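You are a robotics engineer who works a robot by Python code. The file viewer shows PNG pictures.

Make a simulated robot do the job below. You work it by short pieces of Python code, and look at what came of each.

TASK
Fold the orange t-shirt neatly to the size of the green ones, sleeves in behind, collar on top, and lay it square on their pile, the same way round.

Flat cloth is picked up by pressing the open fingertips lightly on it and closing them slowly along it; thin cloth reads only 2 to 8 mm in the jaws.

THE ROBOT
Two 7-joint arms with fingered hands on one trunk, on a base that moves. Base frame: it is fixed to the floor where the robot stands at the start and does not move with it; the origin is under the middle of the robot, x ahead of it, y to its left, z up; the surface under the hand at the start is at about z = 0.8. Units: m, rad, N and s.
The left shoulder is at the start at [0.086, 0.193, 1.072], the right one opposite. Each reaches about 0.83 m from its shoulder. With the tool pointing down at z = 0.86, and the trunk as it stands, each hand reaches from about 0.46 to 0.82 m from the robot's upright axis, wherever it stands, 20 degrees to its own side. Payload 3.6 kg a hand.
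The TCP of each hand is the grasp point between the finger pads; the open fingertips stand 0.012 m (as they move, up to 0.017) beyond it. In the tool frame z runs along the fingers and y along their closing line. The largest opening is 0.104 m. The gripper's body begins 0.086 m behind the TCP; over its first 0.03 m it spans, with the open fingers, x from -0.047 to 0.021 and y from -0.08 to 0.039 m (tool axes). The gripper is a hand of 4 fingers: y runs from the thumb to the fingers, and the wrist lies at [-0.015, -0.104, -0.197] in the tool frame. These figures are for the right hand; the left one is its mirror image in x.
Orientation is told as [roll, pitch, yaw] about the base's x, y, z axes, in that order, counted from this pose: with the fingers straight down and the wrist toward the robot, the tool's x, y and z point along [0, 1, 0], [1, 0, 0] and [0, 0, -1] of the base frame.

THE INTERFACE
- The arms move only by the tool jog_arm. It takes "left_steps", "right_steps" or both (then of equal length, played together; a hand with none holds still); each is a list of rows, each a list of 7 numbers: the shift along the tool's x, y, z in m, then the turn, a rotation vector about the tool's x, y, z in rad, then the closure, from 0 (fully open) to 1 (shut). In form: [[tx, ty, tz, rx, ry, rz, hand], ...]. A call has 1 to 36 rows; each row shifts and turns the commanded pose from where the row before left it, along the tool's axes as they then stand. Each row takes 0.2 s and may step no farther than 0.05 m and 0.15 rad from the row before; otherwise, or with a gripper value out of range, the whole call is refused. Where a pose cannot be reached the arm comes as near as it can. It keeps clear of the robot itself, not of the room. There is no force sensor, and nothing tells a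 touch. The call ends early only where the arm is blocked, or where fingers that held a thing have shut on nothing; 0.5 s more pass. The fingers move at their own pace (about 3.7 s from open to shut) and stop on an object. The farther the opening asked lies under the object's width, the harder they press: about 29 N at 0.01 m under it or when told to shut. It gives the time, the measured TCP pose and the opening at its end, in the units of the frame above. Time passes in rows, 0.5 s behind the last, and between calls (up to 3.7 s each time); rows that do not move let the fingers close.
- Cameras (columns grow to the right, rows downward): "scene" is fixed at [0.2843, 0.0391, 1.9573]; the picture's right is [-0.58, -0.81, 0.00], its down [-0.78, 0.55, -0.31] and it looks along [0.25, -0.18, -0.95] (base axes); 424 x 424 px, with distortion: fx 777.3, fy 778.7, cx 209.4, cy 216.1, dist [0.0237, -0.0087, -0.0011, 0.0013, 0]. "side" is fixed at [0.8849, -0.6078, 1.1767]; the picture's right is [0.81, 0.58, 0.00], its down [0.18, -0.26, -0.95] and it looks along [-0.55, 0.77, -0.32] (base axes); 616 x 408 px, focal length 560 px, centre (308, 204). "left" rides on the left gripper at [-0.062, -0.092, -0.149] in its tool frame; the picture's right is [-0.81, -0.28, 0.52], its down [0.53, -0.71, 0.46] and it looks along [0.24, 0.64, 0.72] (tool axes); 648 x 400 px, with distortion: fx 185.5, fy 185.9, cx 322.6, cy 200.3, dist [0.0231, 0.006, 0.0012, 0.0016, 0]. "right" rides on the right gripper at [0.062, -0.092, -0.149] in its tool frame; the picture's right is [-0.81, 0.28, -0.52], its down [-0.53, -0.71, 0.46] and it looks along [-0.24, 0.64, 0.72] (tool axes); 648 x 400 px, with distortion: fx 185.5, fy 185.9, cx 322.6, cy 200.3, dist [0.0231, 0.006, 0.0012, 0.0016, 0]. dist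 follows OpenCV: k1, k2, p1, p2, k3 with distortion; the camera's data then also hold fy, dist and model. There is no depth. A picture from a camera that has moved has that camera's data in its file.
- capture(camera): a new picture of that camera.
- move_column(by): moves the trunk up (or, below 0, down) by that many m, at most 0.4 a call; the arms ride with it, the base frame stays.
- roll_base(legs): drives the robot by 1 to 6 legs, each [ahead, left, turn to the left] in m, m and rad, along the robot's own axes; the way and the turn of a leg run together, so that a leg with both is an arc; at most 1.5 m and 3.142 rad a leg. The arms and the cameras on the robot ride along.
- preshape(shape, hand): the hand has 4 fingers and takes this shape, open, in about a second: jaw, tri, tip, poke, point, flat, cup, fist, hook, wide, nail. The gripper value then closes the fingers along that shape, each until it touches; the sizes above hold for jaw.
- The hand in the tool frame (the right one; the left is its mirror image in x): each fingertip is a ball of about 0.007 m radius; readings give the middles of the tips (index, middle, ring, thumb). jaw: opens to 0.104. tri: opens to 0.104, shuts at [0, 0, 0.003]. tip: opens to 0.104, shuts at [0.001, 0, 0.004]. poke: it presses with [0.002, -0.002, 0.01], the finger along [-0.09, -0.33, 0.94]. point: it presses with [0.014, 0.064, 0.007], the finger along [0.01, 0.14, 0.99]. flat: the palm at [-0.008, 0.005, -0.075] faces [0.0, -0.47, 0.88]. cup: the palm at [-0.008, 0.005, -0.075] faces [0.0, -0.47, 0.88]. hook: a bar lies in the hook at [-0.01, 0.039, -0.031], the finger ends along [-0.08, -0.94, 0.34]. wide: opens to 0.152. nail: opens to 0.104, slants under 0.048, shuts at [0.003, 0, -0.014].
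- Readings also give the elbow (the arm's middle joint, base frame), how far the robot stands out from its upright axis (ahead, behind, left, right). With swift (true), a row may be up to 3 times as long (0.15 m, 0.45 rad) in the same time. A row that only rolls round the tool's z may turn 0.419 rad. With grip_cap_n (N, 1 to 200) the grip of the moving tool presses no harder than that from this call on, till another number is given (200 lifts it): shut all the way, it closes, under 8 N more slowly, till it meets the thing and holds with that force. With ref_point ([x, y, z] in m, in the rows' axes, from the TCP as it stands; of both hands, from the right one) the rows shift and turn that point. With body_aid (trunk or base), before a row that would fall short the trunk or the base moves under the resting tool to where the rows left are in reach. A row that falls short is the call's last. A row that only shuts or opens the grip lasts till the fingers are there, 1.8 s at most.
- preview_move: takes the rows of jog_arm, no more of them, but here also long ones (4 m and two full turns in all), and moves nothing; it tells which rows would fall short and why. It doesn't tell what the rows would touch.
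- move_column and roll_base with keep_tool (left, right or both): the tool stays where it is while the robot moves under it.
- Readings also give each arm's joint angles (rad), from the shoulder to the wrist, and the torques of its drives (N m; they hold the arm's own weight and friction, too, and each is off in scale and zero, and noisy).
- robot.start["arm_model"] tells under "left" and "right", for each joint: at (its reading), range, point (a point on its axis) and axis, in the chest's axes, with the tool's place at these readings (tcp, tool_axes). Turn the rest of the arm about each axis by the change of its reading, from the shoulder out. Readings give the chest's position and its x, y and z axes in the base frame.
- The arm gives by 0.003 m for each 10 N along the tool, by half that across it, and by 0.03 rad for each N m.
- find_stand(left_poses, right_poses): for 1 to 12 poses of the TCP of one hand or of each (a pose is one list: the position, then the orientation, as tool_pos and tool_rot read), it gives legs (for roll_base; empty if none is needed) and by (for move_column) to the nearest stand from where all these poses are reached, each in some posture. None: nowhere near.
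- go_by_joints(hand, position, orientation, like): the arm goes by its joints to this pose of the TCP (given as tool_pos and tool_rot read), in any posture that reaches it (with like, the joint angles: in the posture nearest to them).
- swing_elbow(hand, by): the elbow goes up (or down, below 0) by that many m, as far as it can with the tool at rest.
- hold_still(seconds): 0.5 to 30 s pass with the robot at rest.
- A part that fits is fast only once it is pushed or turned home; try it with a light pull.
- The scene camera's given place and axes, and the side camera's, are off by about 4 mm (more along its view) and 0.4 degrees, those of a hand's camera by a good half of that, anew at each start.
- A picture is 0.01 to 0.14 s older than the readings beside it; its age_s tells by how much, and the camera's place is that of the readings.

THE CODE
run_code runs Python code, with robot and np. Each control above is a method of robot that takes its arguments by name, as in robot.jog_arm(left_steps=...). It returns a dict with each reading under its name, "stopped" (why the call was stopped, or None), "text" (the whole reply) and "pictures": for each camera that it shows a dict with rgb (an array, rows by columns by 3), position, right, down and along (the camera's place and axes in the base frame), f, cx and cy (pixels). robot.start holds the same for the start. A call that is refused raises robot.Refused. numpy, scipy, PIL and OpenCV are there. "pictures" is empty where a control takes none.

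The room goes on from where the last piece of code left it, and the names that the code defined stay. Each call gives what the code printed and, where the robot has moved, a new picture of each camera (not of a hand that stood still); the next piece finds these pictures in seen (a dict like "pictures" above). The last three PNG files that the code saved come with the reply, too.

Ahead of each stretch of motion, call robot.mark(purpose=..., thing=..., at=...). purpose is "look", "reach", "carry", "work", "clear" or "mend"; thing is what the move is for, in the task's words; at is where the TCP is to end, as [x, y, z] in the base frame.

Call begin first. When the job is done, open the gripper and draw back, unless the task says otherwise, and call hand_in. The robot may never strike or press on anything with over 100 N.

Request:
begin()

```text
The code runs in /workdir/runs/start0.
t: 0.0
left_tool_pos: [0.4769, 0.115, 1.0511]
left_tool_rot: [0.002, 0.002, 0.0]
left_gripper_width: 0.1038
left_shape: jaw
left_fingertips: [[-0.0064, 0.058, 0.0032], [0.0111, 0.0594, 0.0037], [0.0281, 0.0602, 0.0005], [-0.0002, -0.059, 0.0021]]
left_joint angles: [2.494, 0.798, -1.306, 2.129, 1.401, -1.717, 1.288]
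left_joint torques: [8.3, -0.76, 5.96, -1.28, -0.85, -0.03, 0.12]
left_elbow: [0.31, 0.396, 1.155]
right_tool_pos: [0.4357, -0.241, 1.0164]
right_tool_rot: [-0.002, -0.002, 0.002]
right_gripper_width: 0.1038
right_shape: jaw
right_fingertips: [[0.006, 0.0576, 0.0035], [-0.0107, 0.0584, 0.0039], [-0.0274, 0.0596, 0.001], [0.0002, -0.059, 0.0012]]
right_joint angles: [2.019, 1.23, -0.815, 2.335, -1.752, 1.73, -2.149]
right_joint torques: [8.94, 1.9, 5.03, -1.42, -0.47, -0.59, -0.02]
right_elbow: [0.212, -0.48, 1.073]
trunk travel left (down, up): [-0.301, 0.235]
robot x, y, heading: [-0.002, 0.002, 0.003]
stands out: [0.55, 0.28, 0.46, 0.55]
chest position: [0.07, 0.0, 1.0827]
chest axes: [[0.8271, 0.0, -0.5621], [0.0, 1.0, 0.0], [0.5621, 0.0, 0.8271]]
at 0 s; pictures: scene, right, left, side
```

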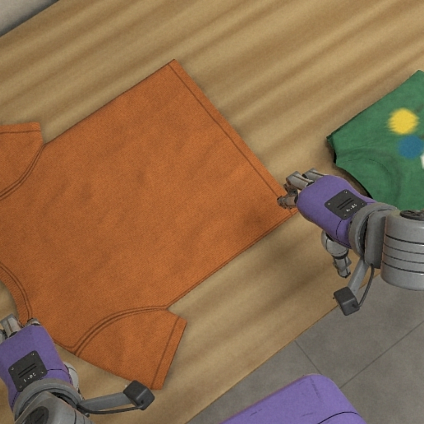

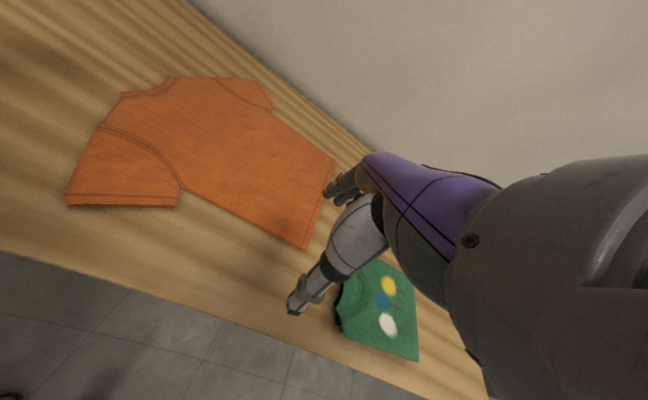

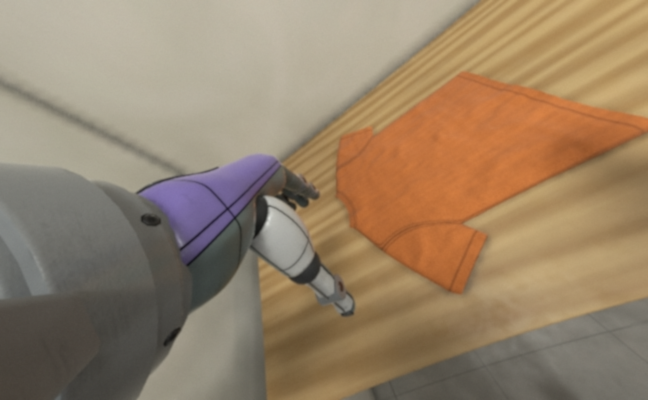

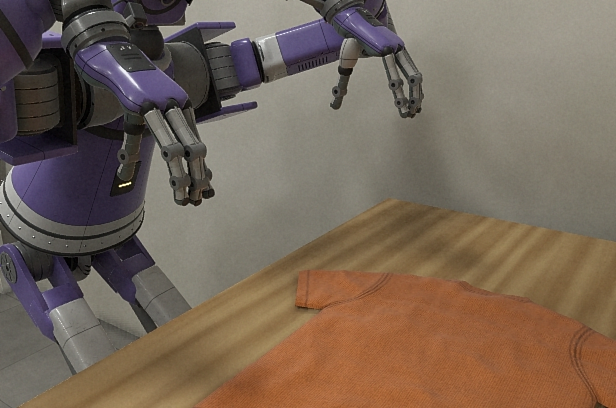

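```python
import cv2, json
from PIL import Image
S=robot.start
print(S.keys())
for k,p in S['pictures'].items():
    print(k,{a:(b if a!='rgb' else b.shape) for a,b in p.items()})
print(json.dumps(S['arm_model'],default=str))
for k,p in S['pictures'].items():
    im=Image.fromarray(p['rgb']); 
    if k!='side': im.resize((im.width*3,im.height*3),Image.LANCZOS).save(f'{k}0.png')
```

```text
dict_keys(['stopped', 'text', 't', 'left_tool_pos', 'left_tool_rot', 'left_gripper_width', 'left_shape', 'left_fingertips', 'left_joint angles', 'left_joint torques', 'left_elbow', 'right_tool_pos', 'right_tool_rot', 'right_gripper_width', 'right_shape', 'right_fingertips', 'right_joint angles', 'right_joint torques', 'right_elbow', 'trunk travel left (down, up)', 'robot x, y, heading', 'stands out', 'chest position', 'chest axes', 'pictures', 'arm_model'])
scene {'position': array([0.2843, 0.0391, 1.9573]), 'right': array([-0.5798, -0.8148,  0.    ]), 'down': array([-0.7751,  0.5516, -0.3081]), 'along': array([ 0.251 , -0.1786, -0.9514]), 'f': 777.3, 'cx': 209.4, 'cy': 216.1, 'fy': 778.7, 'dist': array([ 0.0237, -0.0087, -0.0011,  0.0013,  0.    ]), 'model': 'radial', 'age_s': 0.068, 'rgb': (424, 424, 3)}
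right {'position': array([ 0.3435, -0.1793,  1.1645]), 'right': array([ 0.2742, -0.8098,  0.5187]), 'down': array([-0.712 , -0.5335, -0.4564]), 'along': array([ 0.6464, -0.2441, -0.7229]), 'f': 185.5, 'cx': 322.6, 'cy': 200.3, 'fy': 185.9, 'dist': array([0.0231, 0.006 , 0.0012, 0.0016, 0.    ]), 'model': 'radial', 'age_s': 0.024, 'rgb': (400, 648, 3)}
left {'position': array([0.3851, 0.0521, 1.2003]), 'right': array([-0.277 , -0.8086, -0.5191]), 'down': array([-0.7127,  0.5353, -0.4534]), 'along': array([ 0.6444,  0.2444, -0.7246]), 'f': 185.5, 'cx': 322.6, 'cy': 200.3, 'fy': 185.9, 'dist': array([0.0231, 0.006 , 0.0012, 0.0016, 0.    ]), 'model': 'radial', 'age_s': 0.038, 'rgb': (400, 648, 3)}
side {'position': array([ 0.8849, -0.6078,  1.1767]), 'right': array([0.8118, 0.584 , 0.    ]), 'down': array([ 0.1843, -0.2561, -0.9489]), 'along': array([-0.5542,  0.7703, -0.3155]), 'f': 560.5, 'cx': 308.0, 'cy': 204.0, 'age_s': 0.073, 'rgb': (408, 616, 3)}
{"left": {"at": [2.49408, 0.79727, -1.30481, 2.12965, 1.40098, -1.71723, 1.28875], "range": [[-1.15192, 2.96706], [-0.40143, 2.56563], [-2.56563, 2.56563], [0.03491, 2.51327], [-2.86234, 2.86234], [-2.00713, 2.00713], [-3.00197, 3.00197]], "point": [[0.02, 0.1246, 0.0], [0.02, 0.1926, 0.0], [0.0594, 0.2596, 0.0522], [0.1575, 0.3962, 0.1945], [0.1667, 0.3158, 0.2475], [0.1573, 0.1296, 0.3073], [0.2093, 0.1297, 0.2895]], "axis": [[0.0, -1.0, 0.0], [-0.7976, 0.0, 0.6032], [-0.4215, -0.7154, -0.5572], [0.8829, -0.1836, -0.4321], [0.0481, 0.9509, -0.3058], [-0.311, -0.2766, -0.9093], [-0.946, -0.0014, 0.324]], "slides": [false, false, false, false, false, false, false], "tcp": [0.3543, 0.115, 0.2025], "tool_axes": [[-0.0008, 1.0, 0.0021], [0.8281, -0.0005, 0.5605], [0.5605, 0.0022, -0.8281]]}, "right": {"at": [2.02022, 1.22976, -0.81472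, 2.33595, -1.75231, 1.73032, -2.14815], "range": [[-1.15192, 2.96706], [-0.40143, 2.56563], [-2.56563, 2.56563], [0.03491, 2.51327], [-2.86234, 2.86234], [-2.00713, 2.00713], [-3.00197, 3.00197]], "point": [[0.02, -0.1246, 0.0], [0.02, -0.1926, 0.0], [0.0482, -0.2808, 0.0136], [0.1233, -0.4796, 0.072], [0.1381, -0.4181, 0.1452], [0.1424, -0.2559, 0.2548], [0.1945, -0.2559, 0.2372]], "axis": [[0.0, -1.0, 0.0], [0.4344, 0.0, -0.9007], [0.3012, -0.9424, 0.1453], [-0.8984, -0.2295, 0.3744], [0.0218, 0.8282, 0.5599], [-0.2693, 0.5442, -0.7945], [0.9471, 0.0002, -0.3209]], "slides": [false, false, false, false, false, false, false], "tcp": [0.3398, -0.241, 0.1507], "tool_axes": [[-0.0008, 1.0, -0.0018], [0.8263, 0.0016, 0.5633], [0.5633, -0.001, -0.8263]]}}
at 0 s; pictures: scene0.png, right0.png, left0.png
```

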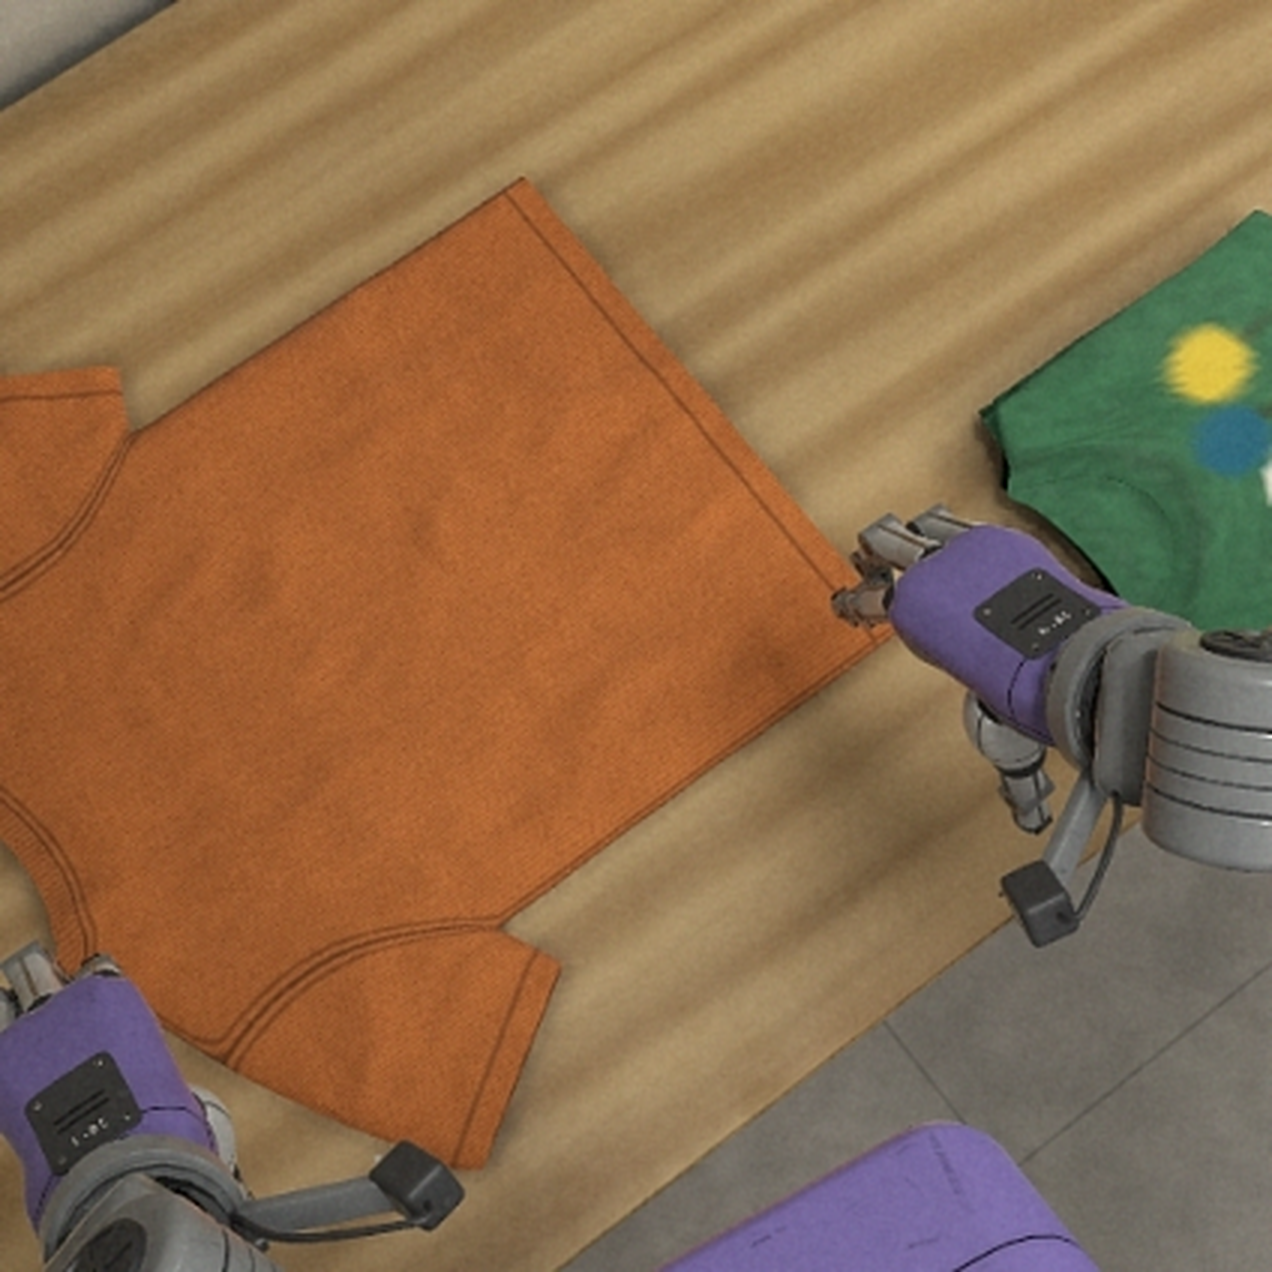

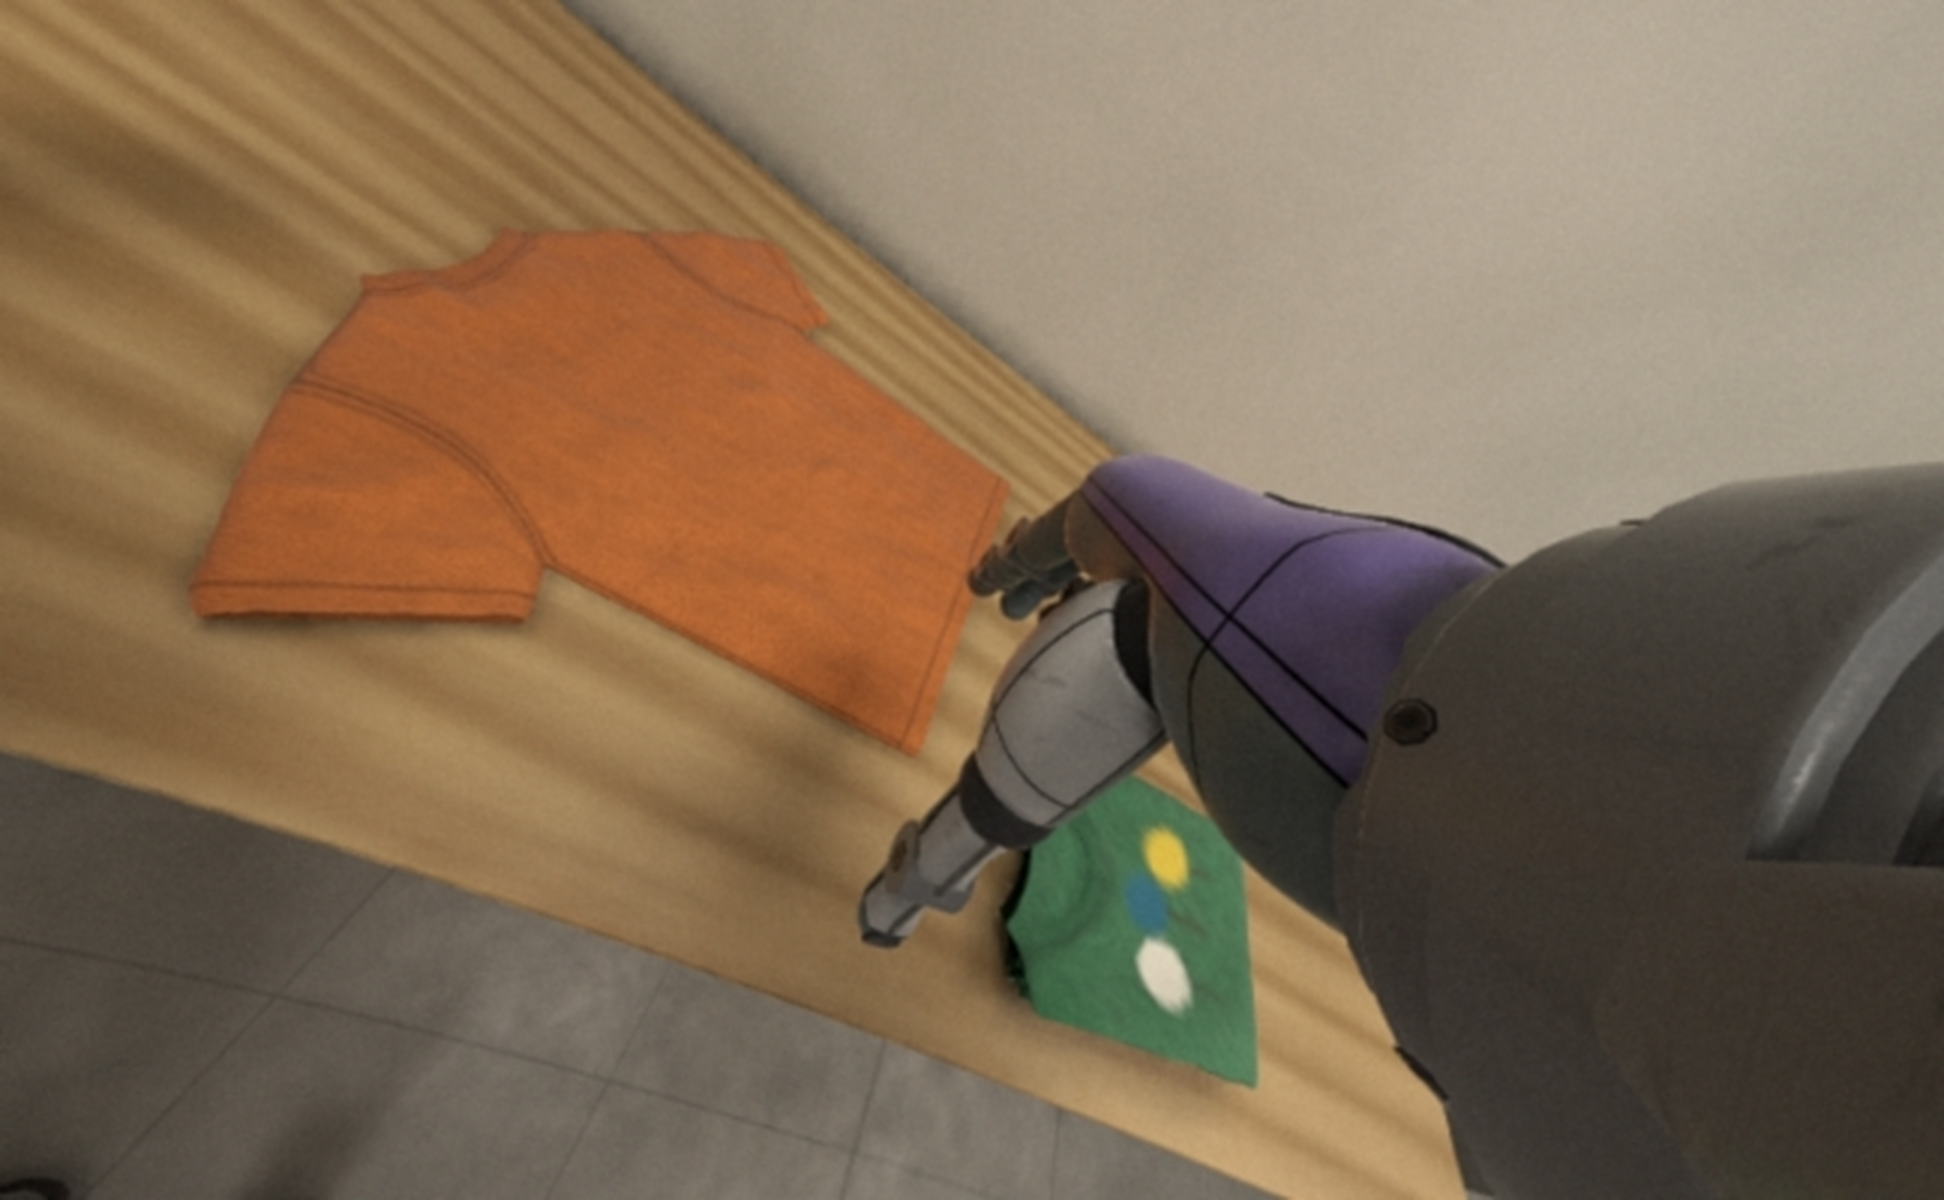

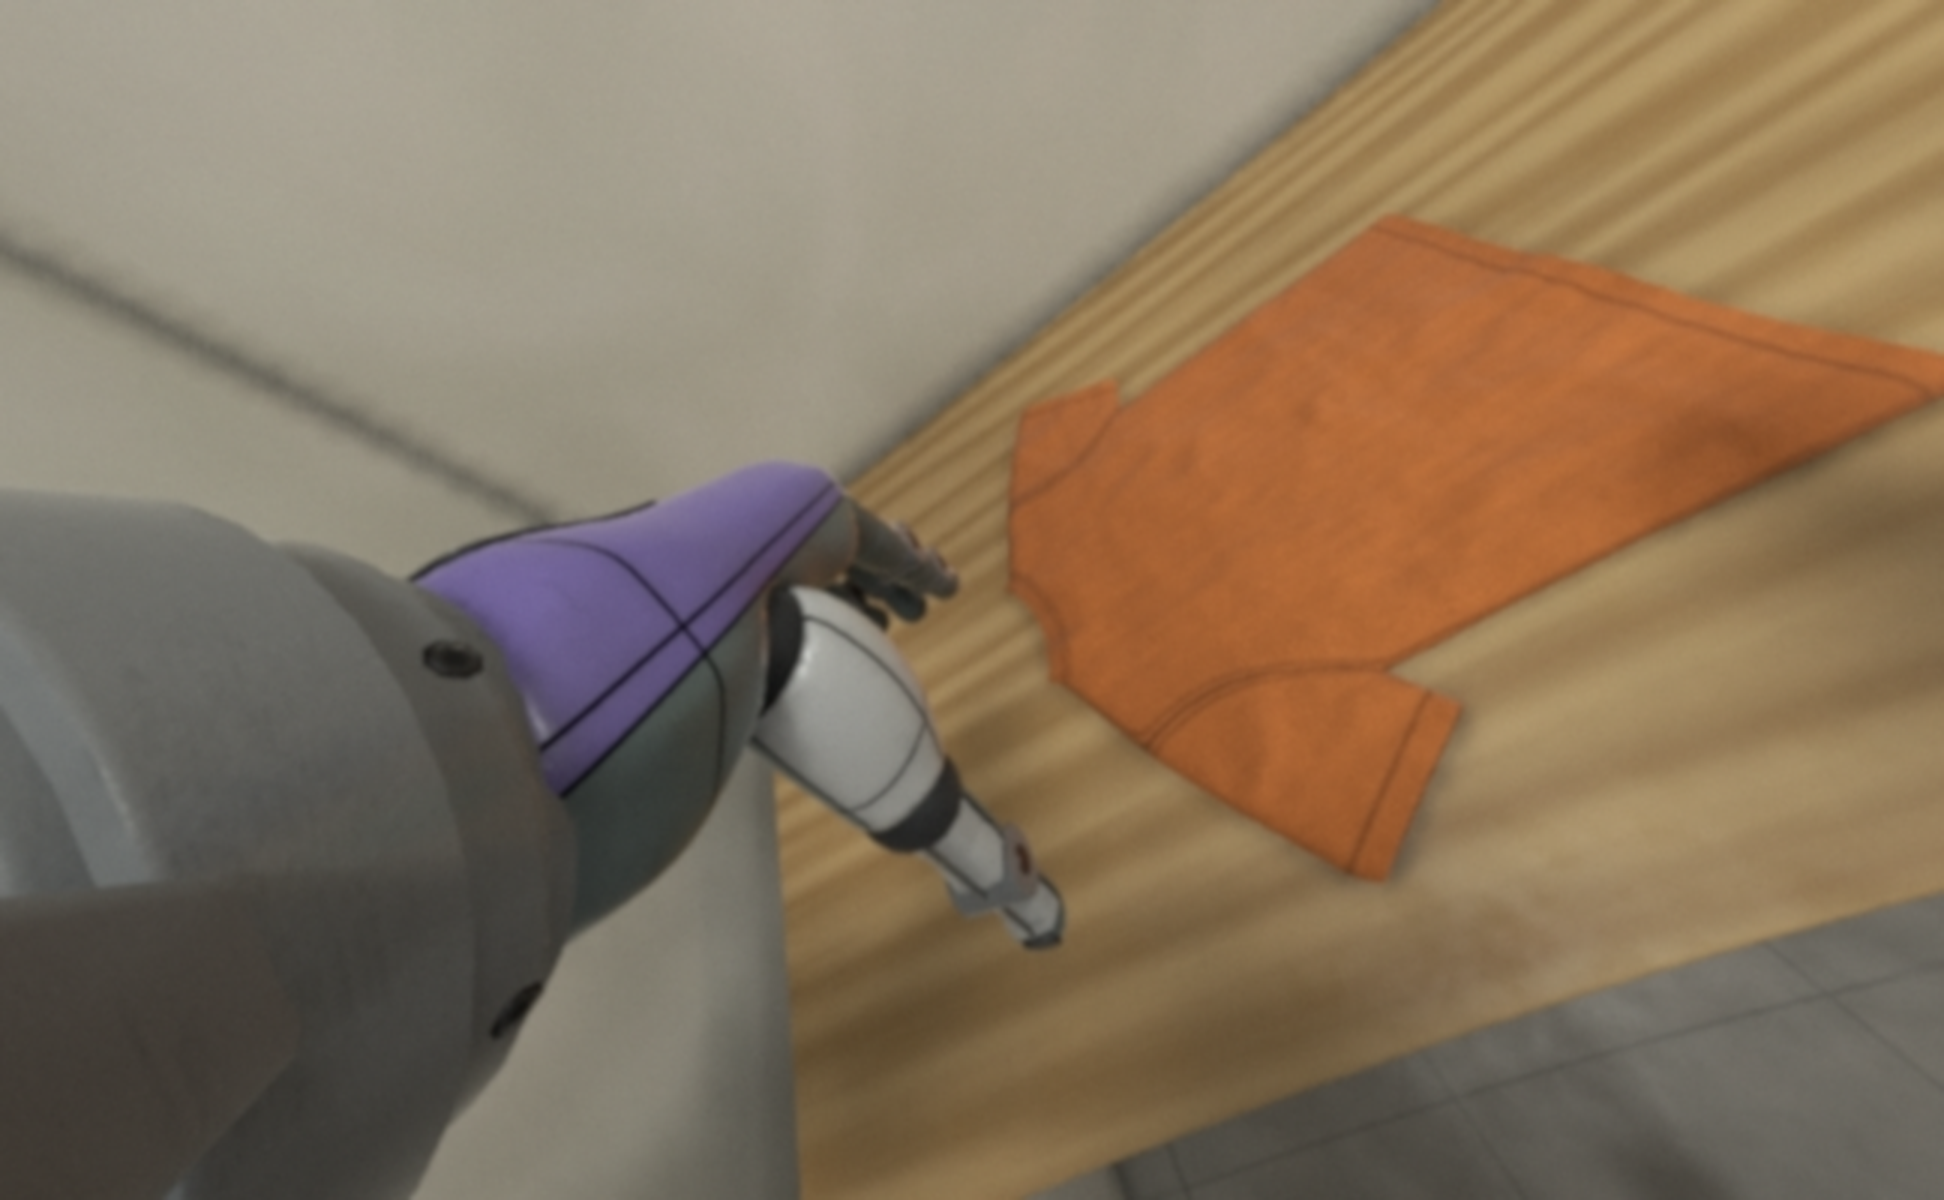

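```python
def K_(p): return np.array([[p['f'],0,p['cx']],[0,p.get('fy',p['f']),p['cy']],[0,0,1.]])
def D_(p): return np.array(p.get('dist',np.zeros(5)),float)
def Rc(p): return np.stack([p['right'],p['down'],p['along']],0)
def ray(p,u,v):
    n=cv2.undistortPoints(np.array([[[u,v]]],float),K_(p),D_(p))[0,0]
    d=Rc(p).T@np.array([n[0],n[1],1.]); return np.array(p['position']),d/np.linalg.norm(d)
def onz(p,u,v,z):
    o,d=ray(p,u,v); return o+d*(z-o[2])/d[2]
def proj(p,P):
    P=np.atleast_2d(P); c=(P-p['position'])@Rc(p).T
    x=c[:,0]/c[:,2]; y=c[:,1]/c[:,2]; k1,k2,p1,p2,k3=D_(p); r2=x*x+y*y
    s=1+k1*r2+k2*r2*r2+k3*r2**3
    xd=x*s+2*p1*x*y+p2*(r2+2*x*x); yd=y*s+p1*(r2+2*y*y)+2*p2*x*y
    uv=np.stack([p['f']*xd+p['cx'],p.get('fy',p['f'])*yd+p['cy']],1); uv[c[:,2]<=0.01]=-1e4
    return uv
def tri(obs):
    A=np.zeros((3,3));b=np.zeros(3);rs=[]
    for p,u,v in obs:
        o,d=ray(p,u,v);M=np.eye(3)-np.outer(d,d);A+=M;b+=M@o;rs.append((o,M))
    X=np.linalg.solve(A,b); return X,[round(float(np.linalg.norm(M@(X-o))),4) for o,M in rs]
def ortho(p,z,x0=0.25,x1=1.05,y0=-0.7,y1=0.35,s=1400,grid=0.05,name=None,pts=None):
    H=int((x1-x0)*s);W=int((y1-y0)*s)
    X,Y=np.meshgrid(x1-(np.arange(H))/s,y1-(np.arange(W))/s,indexing='ij')
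    uv=proj(p,np.stack([X.ravel(),Y.ravel(),np.full(X.size,z)],1)).astype(np.float32)
    im=cv2.remap(p['rgb'],uv[:,0].reshape(H,W),uv[:,1].reshape(H,W),cv2.INTER_CUBIC)
    if grid:
        ov=im.copy()
        for x in np.arange(np.ceil(x0/grid)*grid,x1,grid):
            r=int(round((x1-x)*s)); cv2.line(ov,(0,r),(W,r),(255,255,255),1); cv2.putText(im,f'{x:.2f}',(2,r-2),0,0.45,(0,255,255),1);cv2.putText(ov,f'{x:.2f}',(2,r-2),0,0.45,(0,255,255),1)
        for y in np.arange(np.ceil(y0/grid)*grid,y1,grid):
            c=int(round((y1-y)*s)); cv2.line(ov,(c,0),(c,H),(255,255,255),1); cv2.putText(im,f'{y:.2f}',(c+2,12),0,0.45,(0,255,255),1);cv2.putText(ov,f'{y:.2f}',(c+2,12),0,0.45,(0,255,255),1)
        im=cv2.addWeighted(im,0.72,ov,0.28,0)
    if pts is not None:
        for q in pts: cv2.circle(im,(int(round((y1-q[1])*s)),int(round((x1-q[0])*s))),4,(0,0,255),-1)
    if name: Image.fromarray(im).save(name)
    return im
P0=S['pictures']
def t3(c,u,v): return (P0[c],(u+.5)/3-.5,(v+.5)/3-.5)
for n,o in dict(
 hemfar=[t3('scene',523,177),t3('right',1009,483),t3('left',1390,213)],
 pitnear=[t3('scene',503,925),t3('right',549,568),t3('left',1390,669)],
 cuffnearlow=[t3('scene',561,965),t3('right',527,616),t3('left',1464,706),(P0['side'],296,306)],
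 cuffneartop=[t3('scene',485,1168),t3('right',196,612),t3('left',1386,881),(P0['side'],299,271)],
 cufffarlow=[t3('scene',119,367),t3('right',829,321),t3('left',1115,380)],
 pitfar=[t3('scene',133,435),t3('right',808,335),t3('left',1122,408)],
 yellow=[t3('scene',1210,365),t3('right',1165,857)],
 blue=[t3('scene',1232,441),t3('right',1146,903)],
 ).items(): print(n,tri(o))
ortho(P0['scene'],0.803,name='o1.png');ortho(P0['right'],0.803,name='o2.png');ortho(P0['left'],0.803,name='o3.png');
```

```text
hemfar (array([ 0.84137037, -0.29291887,  0.80809621]), [0.0064, 0.0018, 0.005])
pitnear (array([ 0.50742477, -0.04593515,  0.79978318]), [0.0038, 0.0011, 0.0029])
cuffnearlow (array([ 0.47312028, -0.05909852,  0.80221442]), [0.005, 0.0019, 0.0028, 0.0028])
cuffneartop (array([0.41292718, 0.02875835, 0.80414226]), [0.004, 0.0003, 0.0022, 0.0026])
cufffarlow (array([ 0.87719752, -0.04870997,  0.80798107]), [0.0036, 0.0015, 0.0021])
pitfar (array([ 0.84654375, -0.03821181,  0.79824368]), [0.0077, 0.0062, 0.0016])
yellow (array([ 0.52755727, -0.50974928,  0.84046993]), [0.0029, 0.0029])
blue (array([ 0.48673519, -0.48930405,  0.84475386]), [0.0031, 0.0031])
at 0 s; pictures: o1.png, o2.png, o3.png
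```

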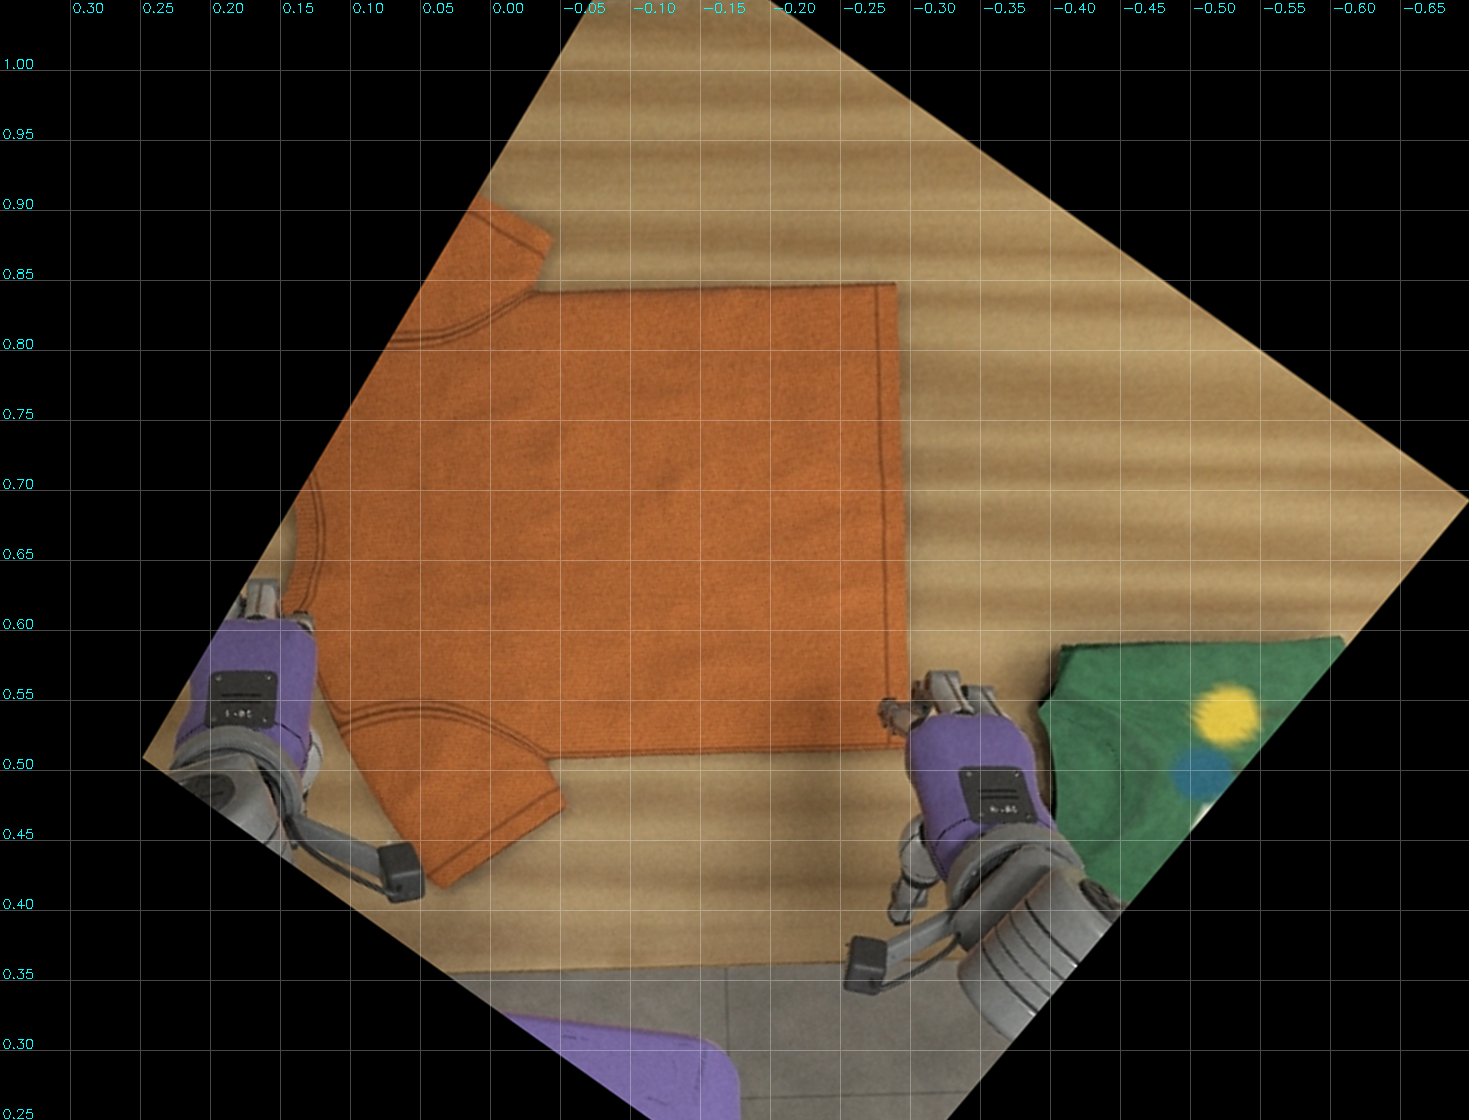

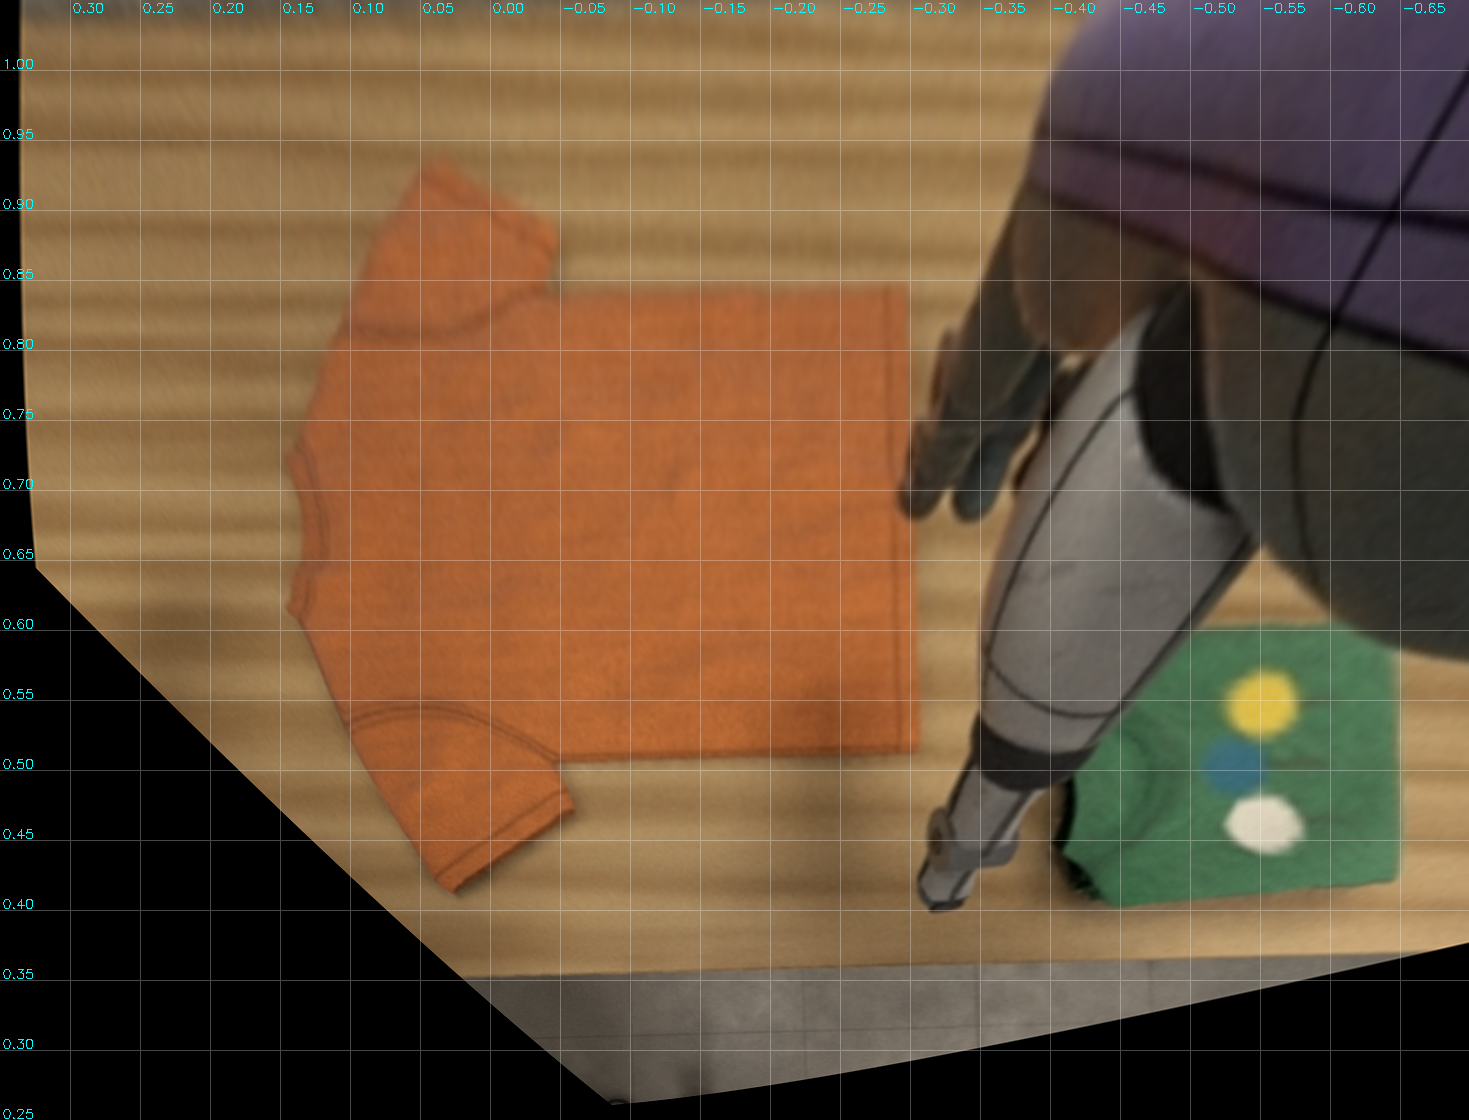

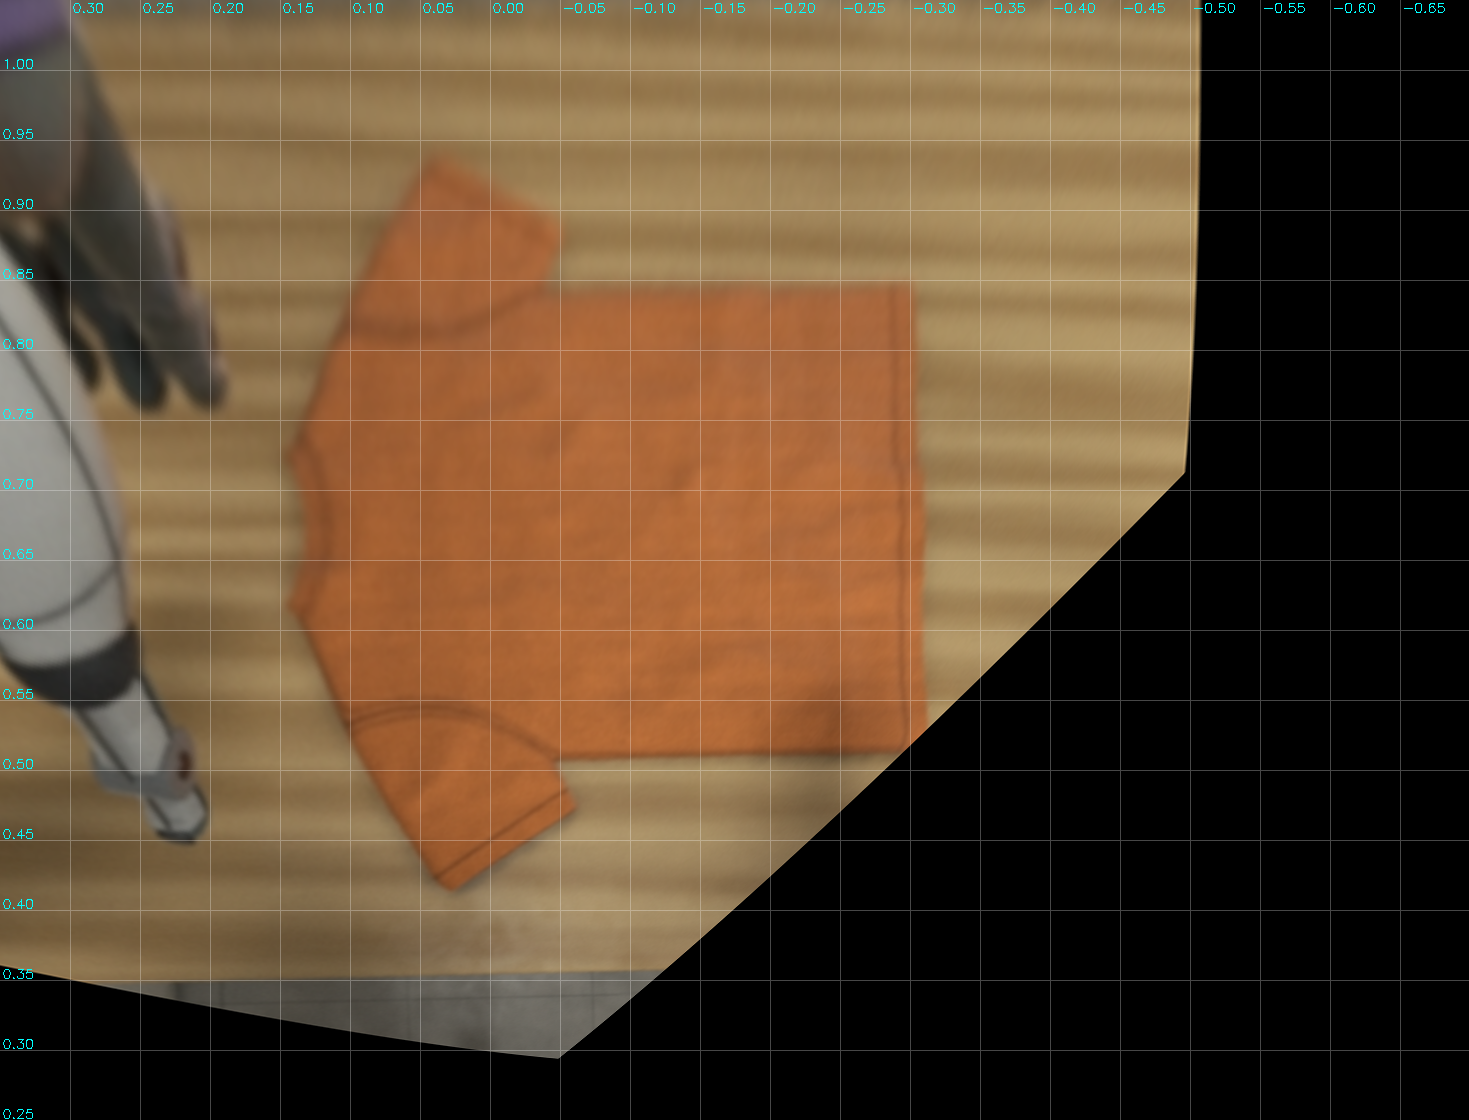

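```python
a=ortho(P0['scene'],0.84,0.33,0.68,-0.7,-0.3,s=2000);b=ortho(P0['right'],0.84,0.33,0.68,-0.7,-0.3,s=2000)
Image.fromarray(np.hstack([a,b])).save('o1.png')
im=Image.fromarray(P0['side']['rgb']); im.resize((im.width*3,im.height*3),Image.LANCZOS).save('o2.png')
im=Image.fromarray(P0['right']['rgb'][240:380,310:450]); im.resize((im.width*7,im.height*7),Image.LANCZOS).save('o3.png')
print('wall',onz(P0['scene'],0,36,0.8),onz(P0['scene'],58,0,0.8), 'corner',onz(P0['side'],394,198,0.8))
print('edge side',[onz(P0['side'],u,v,0.8) for u,v in [(10,408),(200,304)]])
import inspect
print([m for m in dir(robot) if not m.startswith('_')])
for nm,L,R in [('near',[[0.44,0.015,0.815,0,0,0],[0.74,0.015,0.83,0,0,0]],[[0.525,-0.28,0.815,0,0,0],[0.65,-0.28,0.83,0,0,0]]),
   ('far',[[0.91,0.02,0.815,0,0,0],[0.62,0.02,0.83,0,0,0]],[[0.83,-0.27,0.815,0,0,0],[0.7,-0.27,0.83,0,0,0]])]:
    r=robot.find_stand(left_poses=L,right_poses=R); print(nm,r)
```

```text
wall [ 1.05405922 -0.07488186  0.8       ] [ 1.05676033 -0.19177789  0.8       ] corner [0.35241791 0.45644565 0.8       ]
edge side [array([ 0.361212 , -0.3988359,  0.8      ]), array([ 0.35827603, -0.13219564,  0.8       ])]
['Refused', 'start']
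near {'stopped': None, 'text': 'legs: [[0.15, 0.075, 0.0]]\nby: 0.0', 'legs': [[0.15, 0.075, 0.0]], 'by': 0.0, 'pictures': {}}
far {'stopped': None, 'text': 'legs: [[0.3, 0.075, 0.0]]\nby: 0.0', 'legs': [[0.3, 0.075, 0.0]], 'by': 0.0, 'pictures': {}}
at 0 s; pictures: scene, side, o1.png, o2.png, o3.png
```

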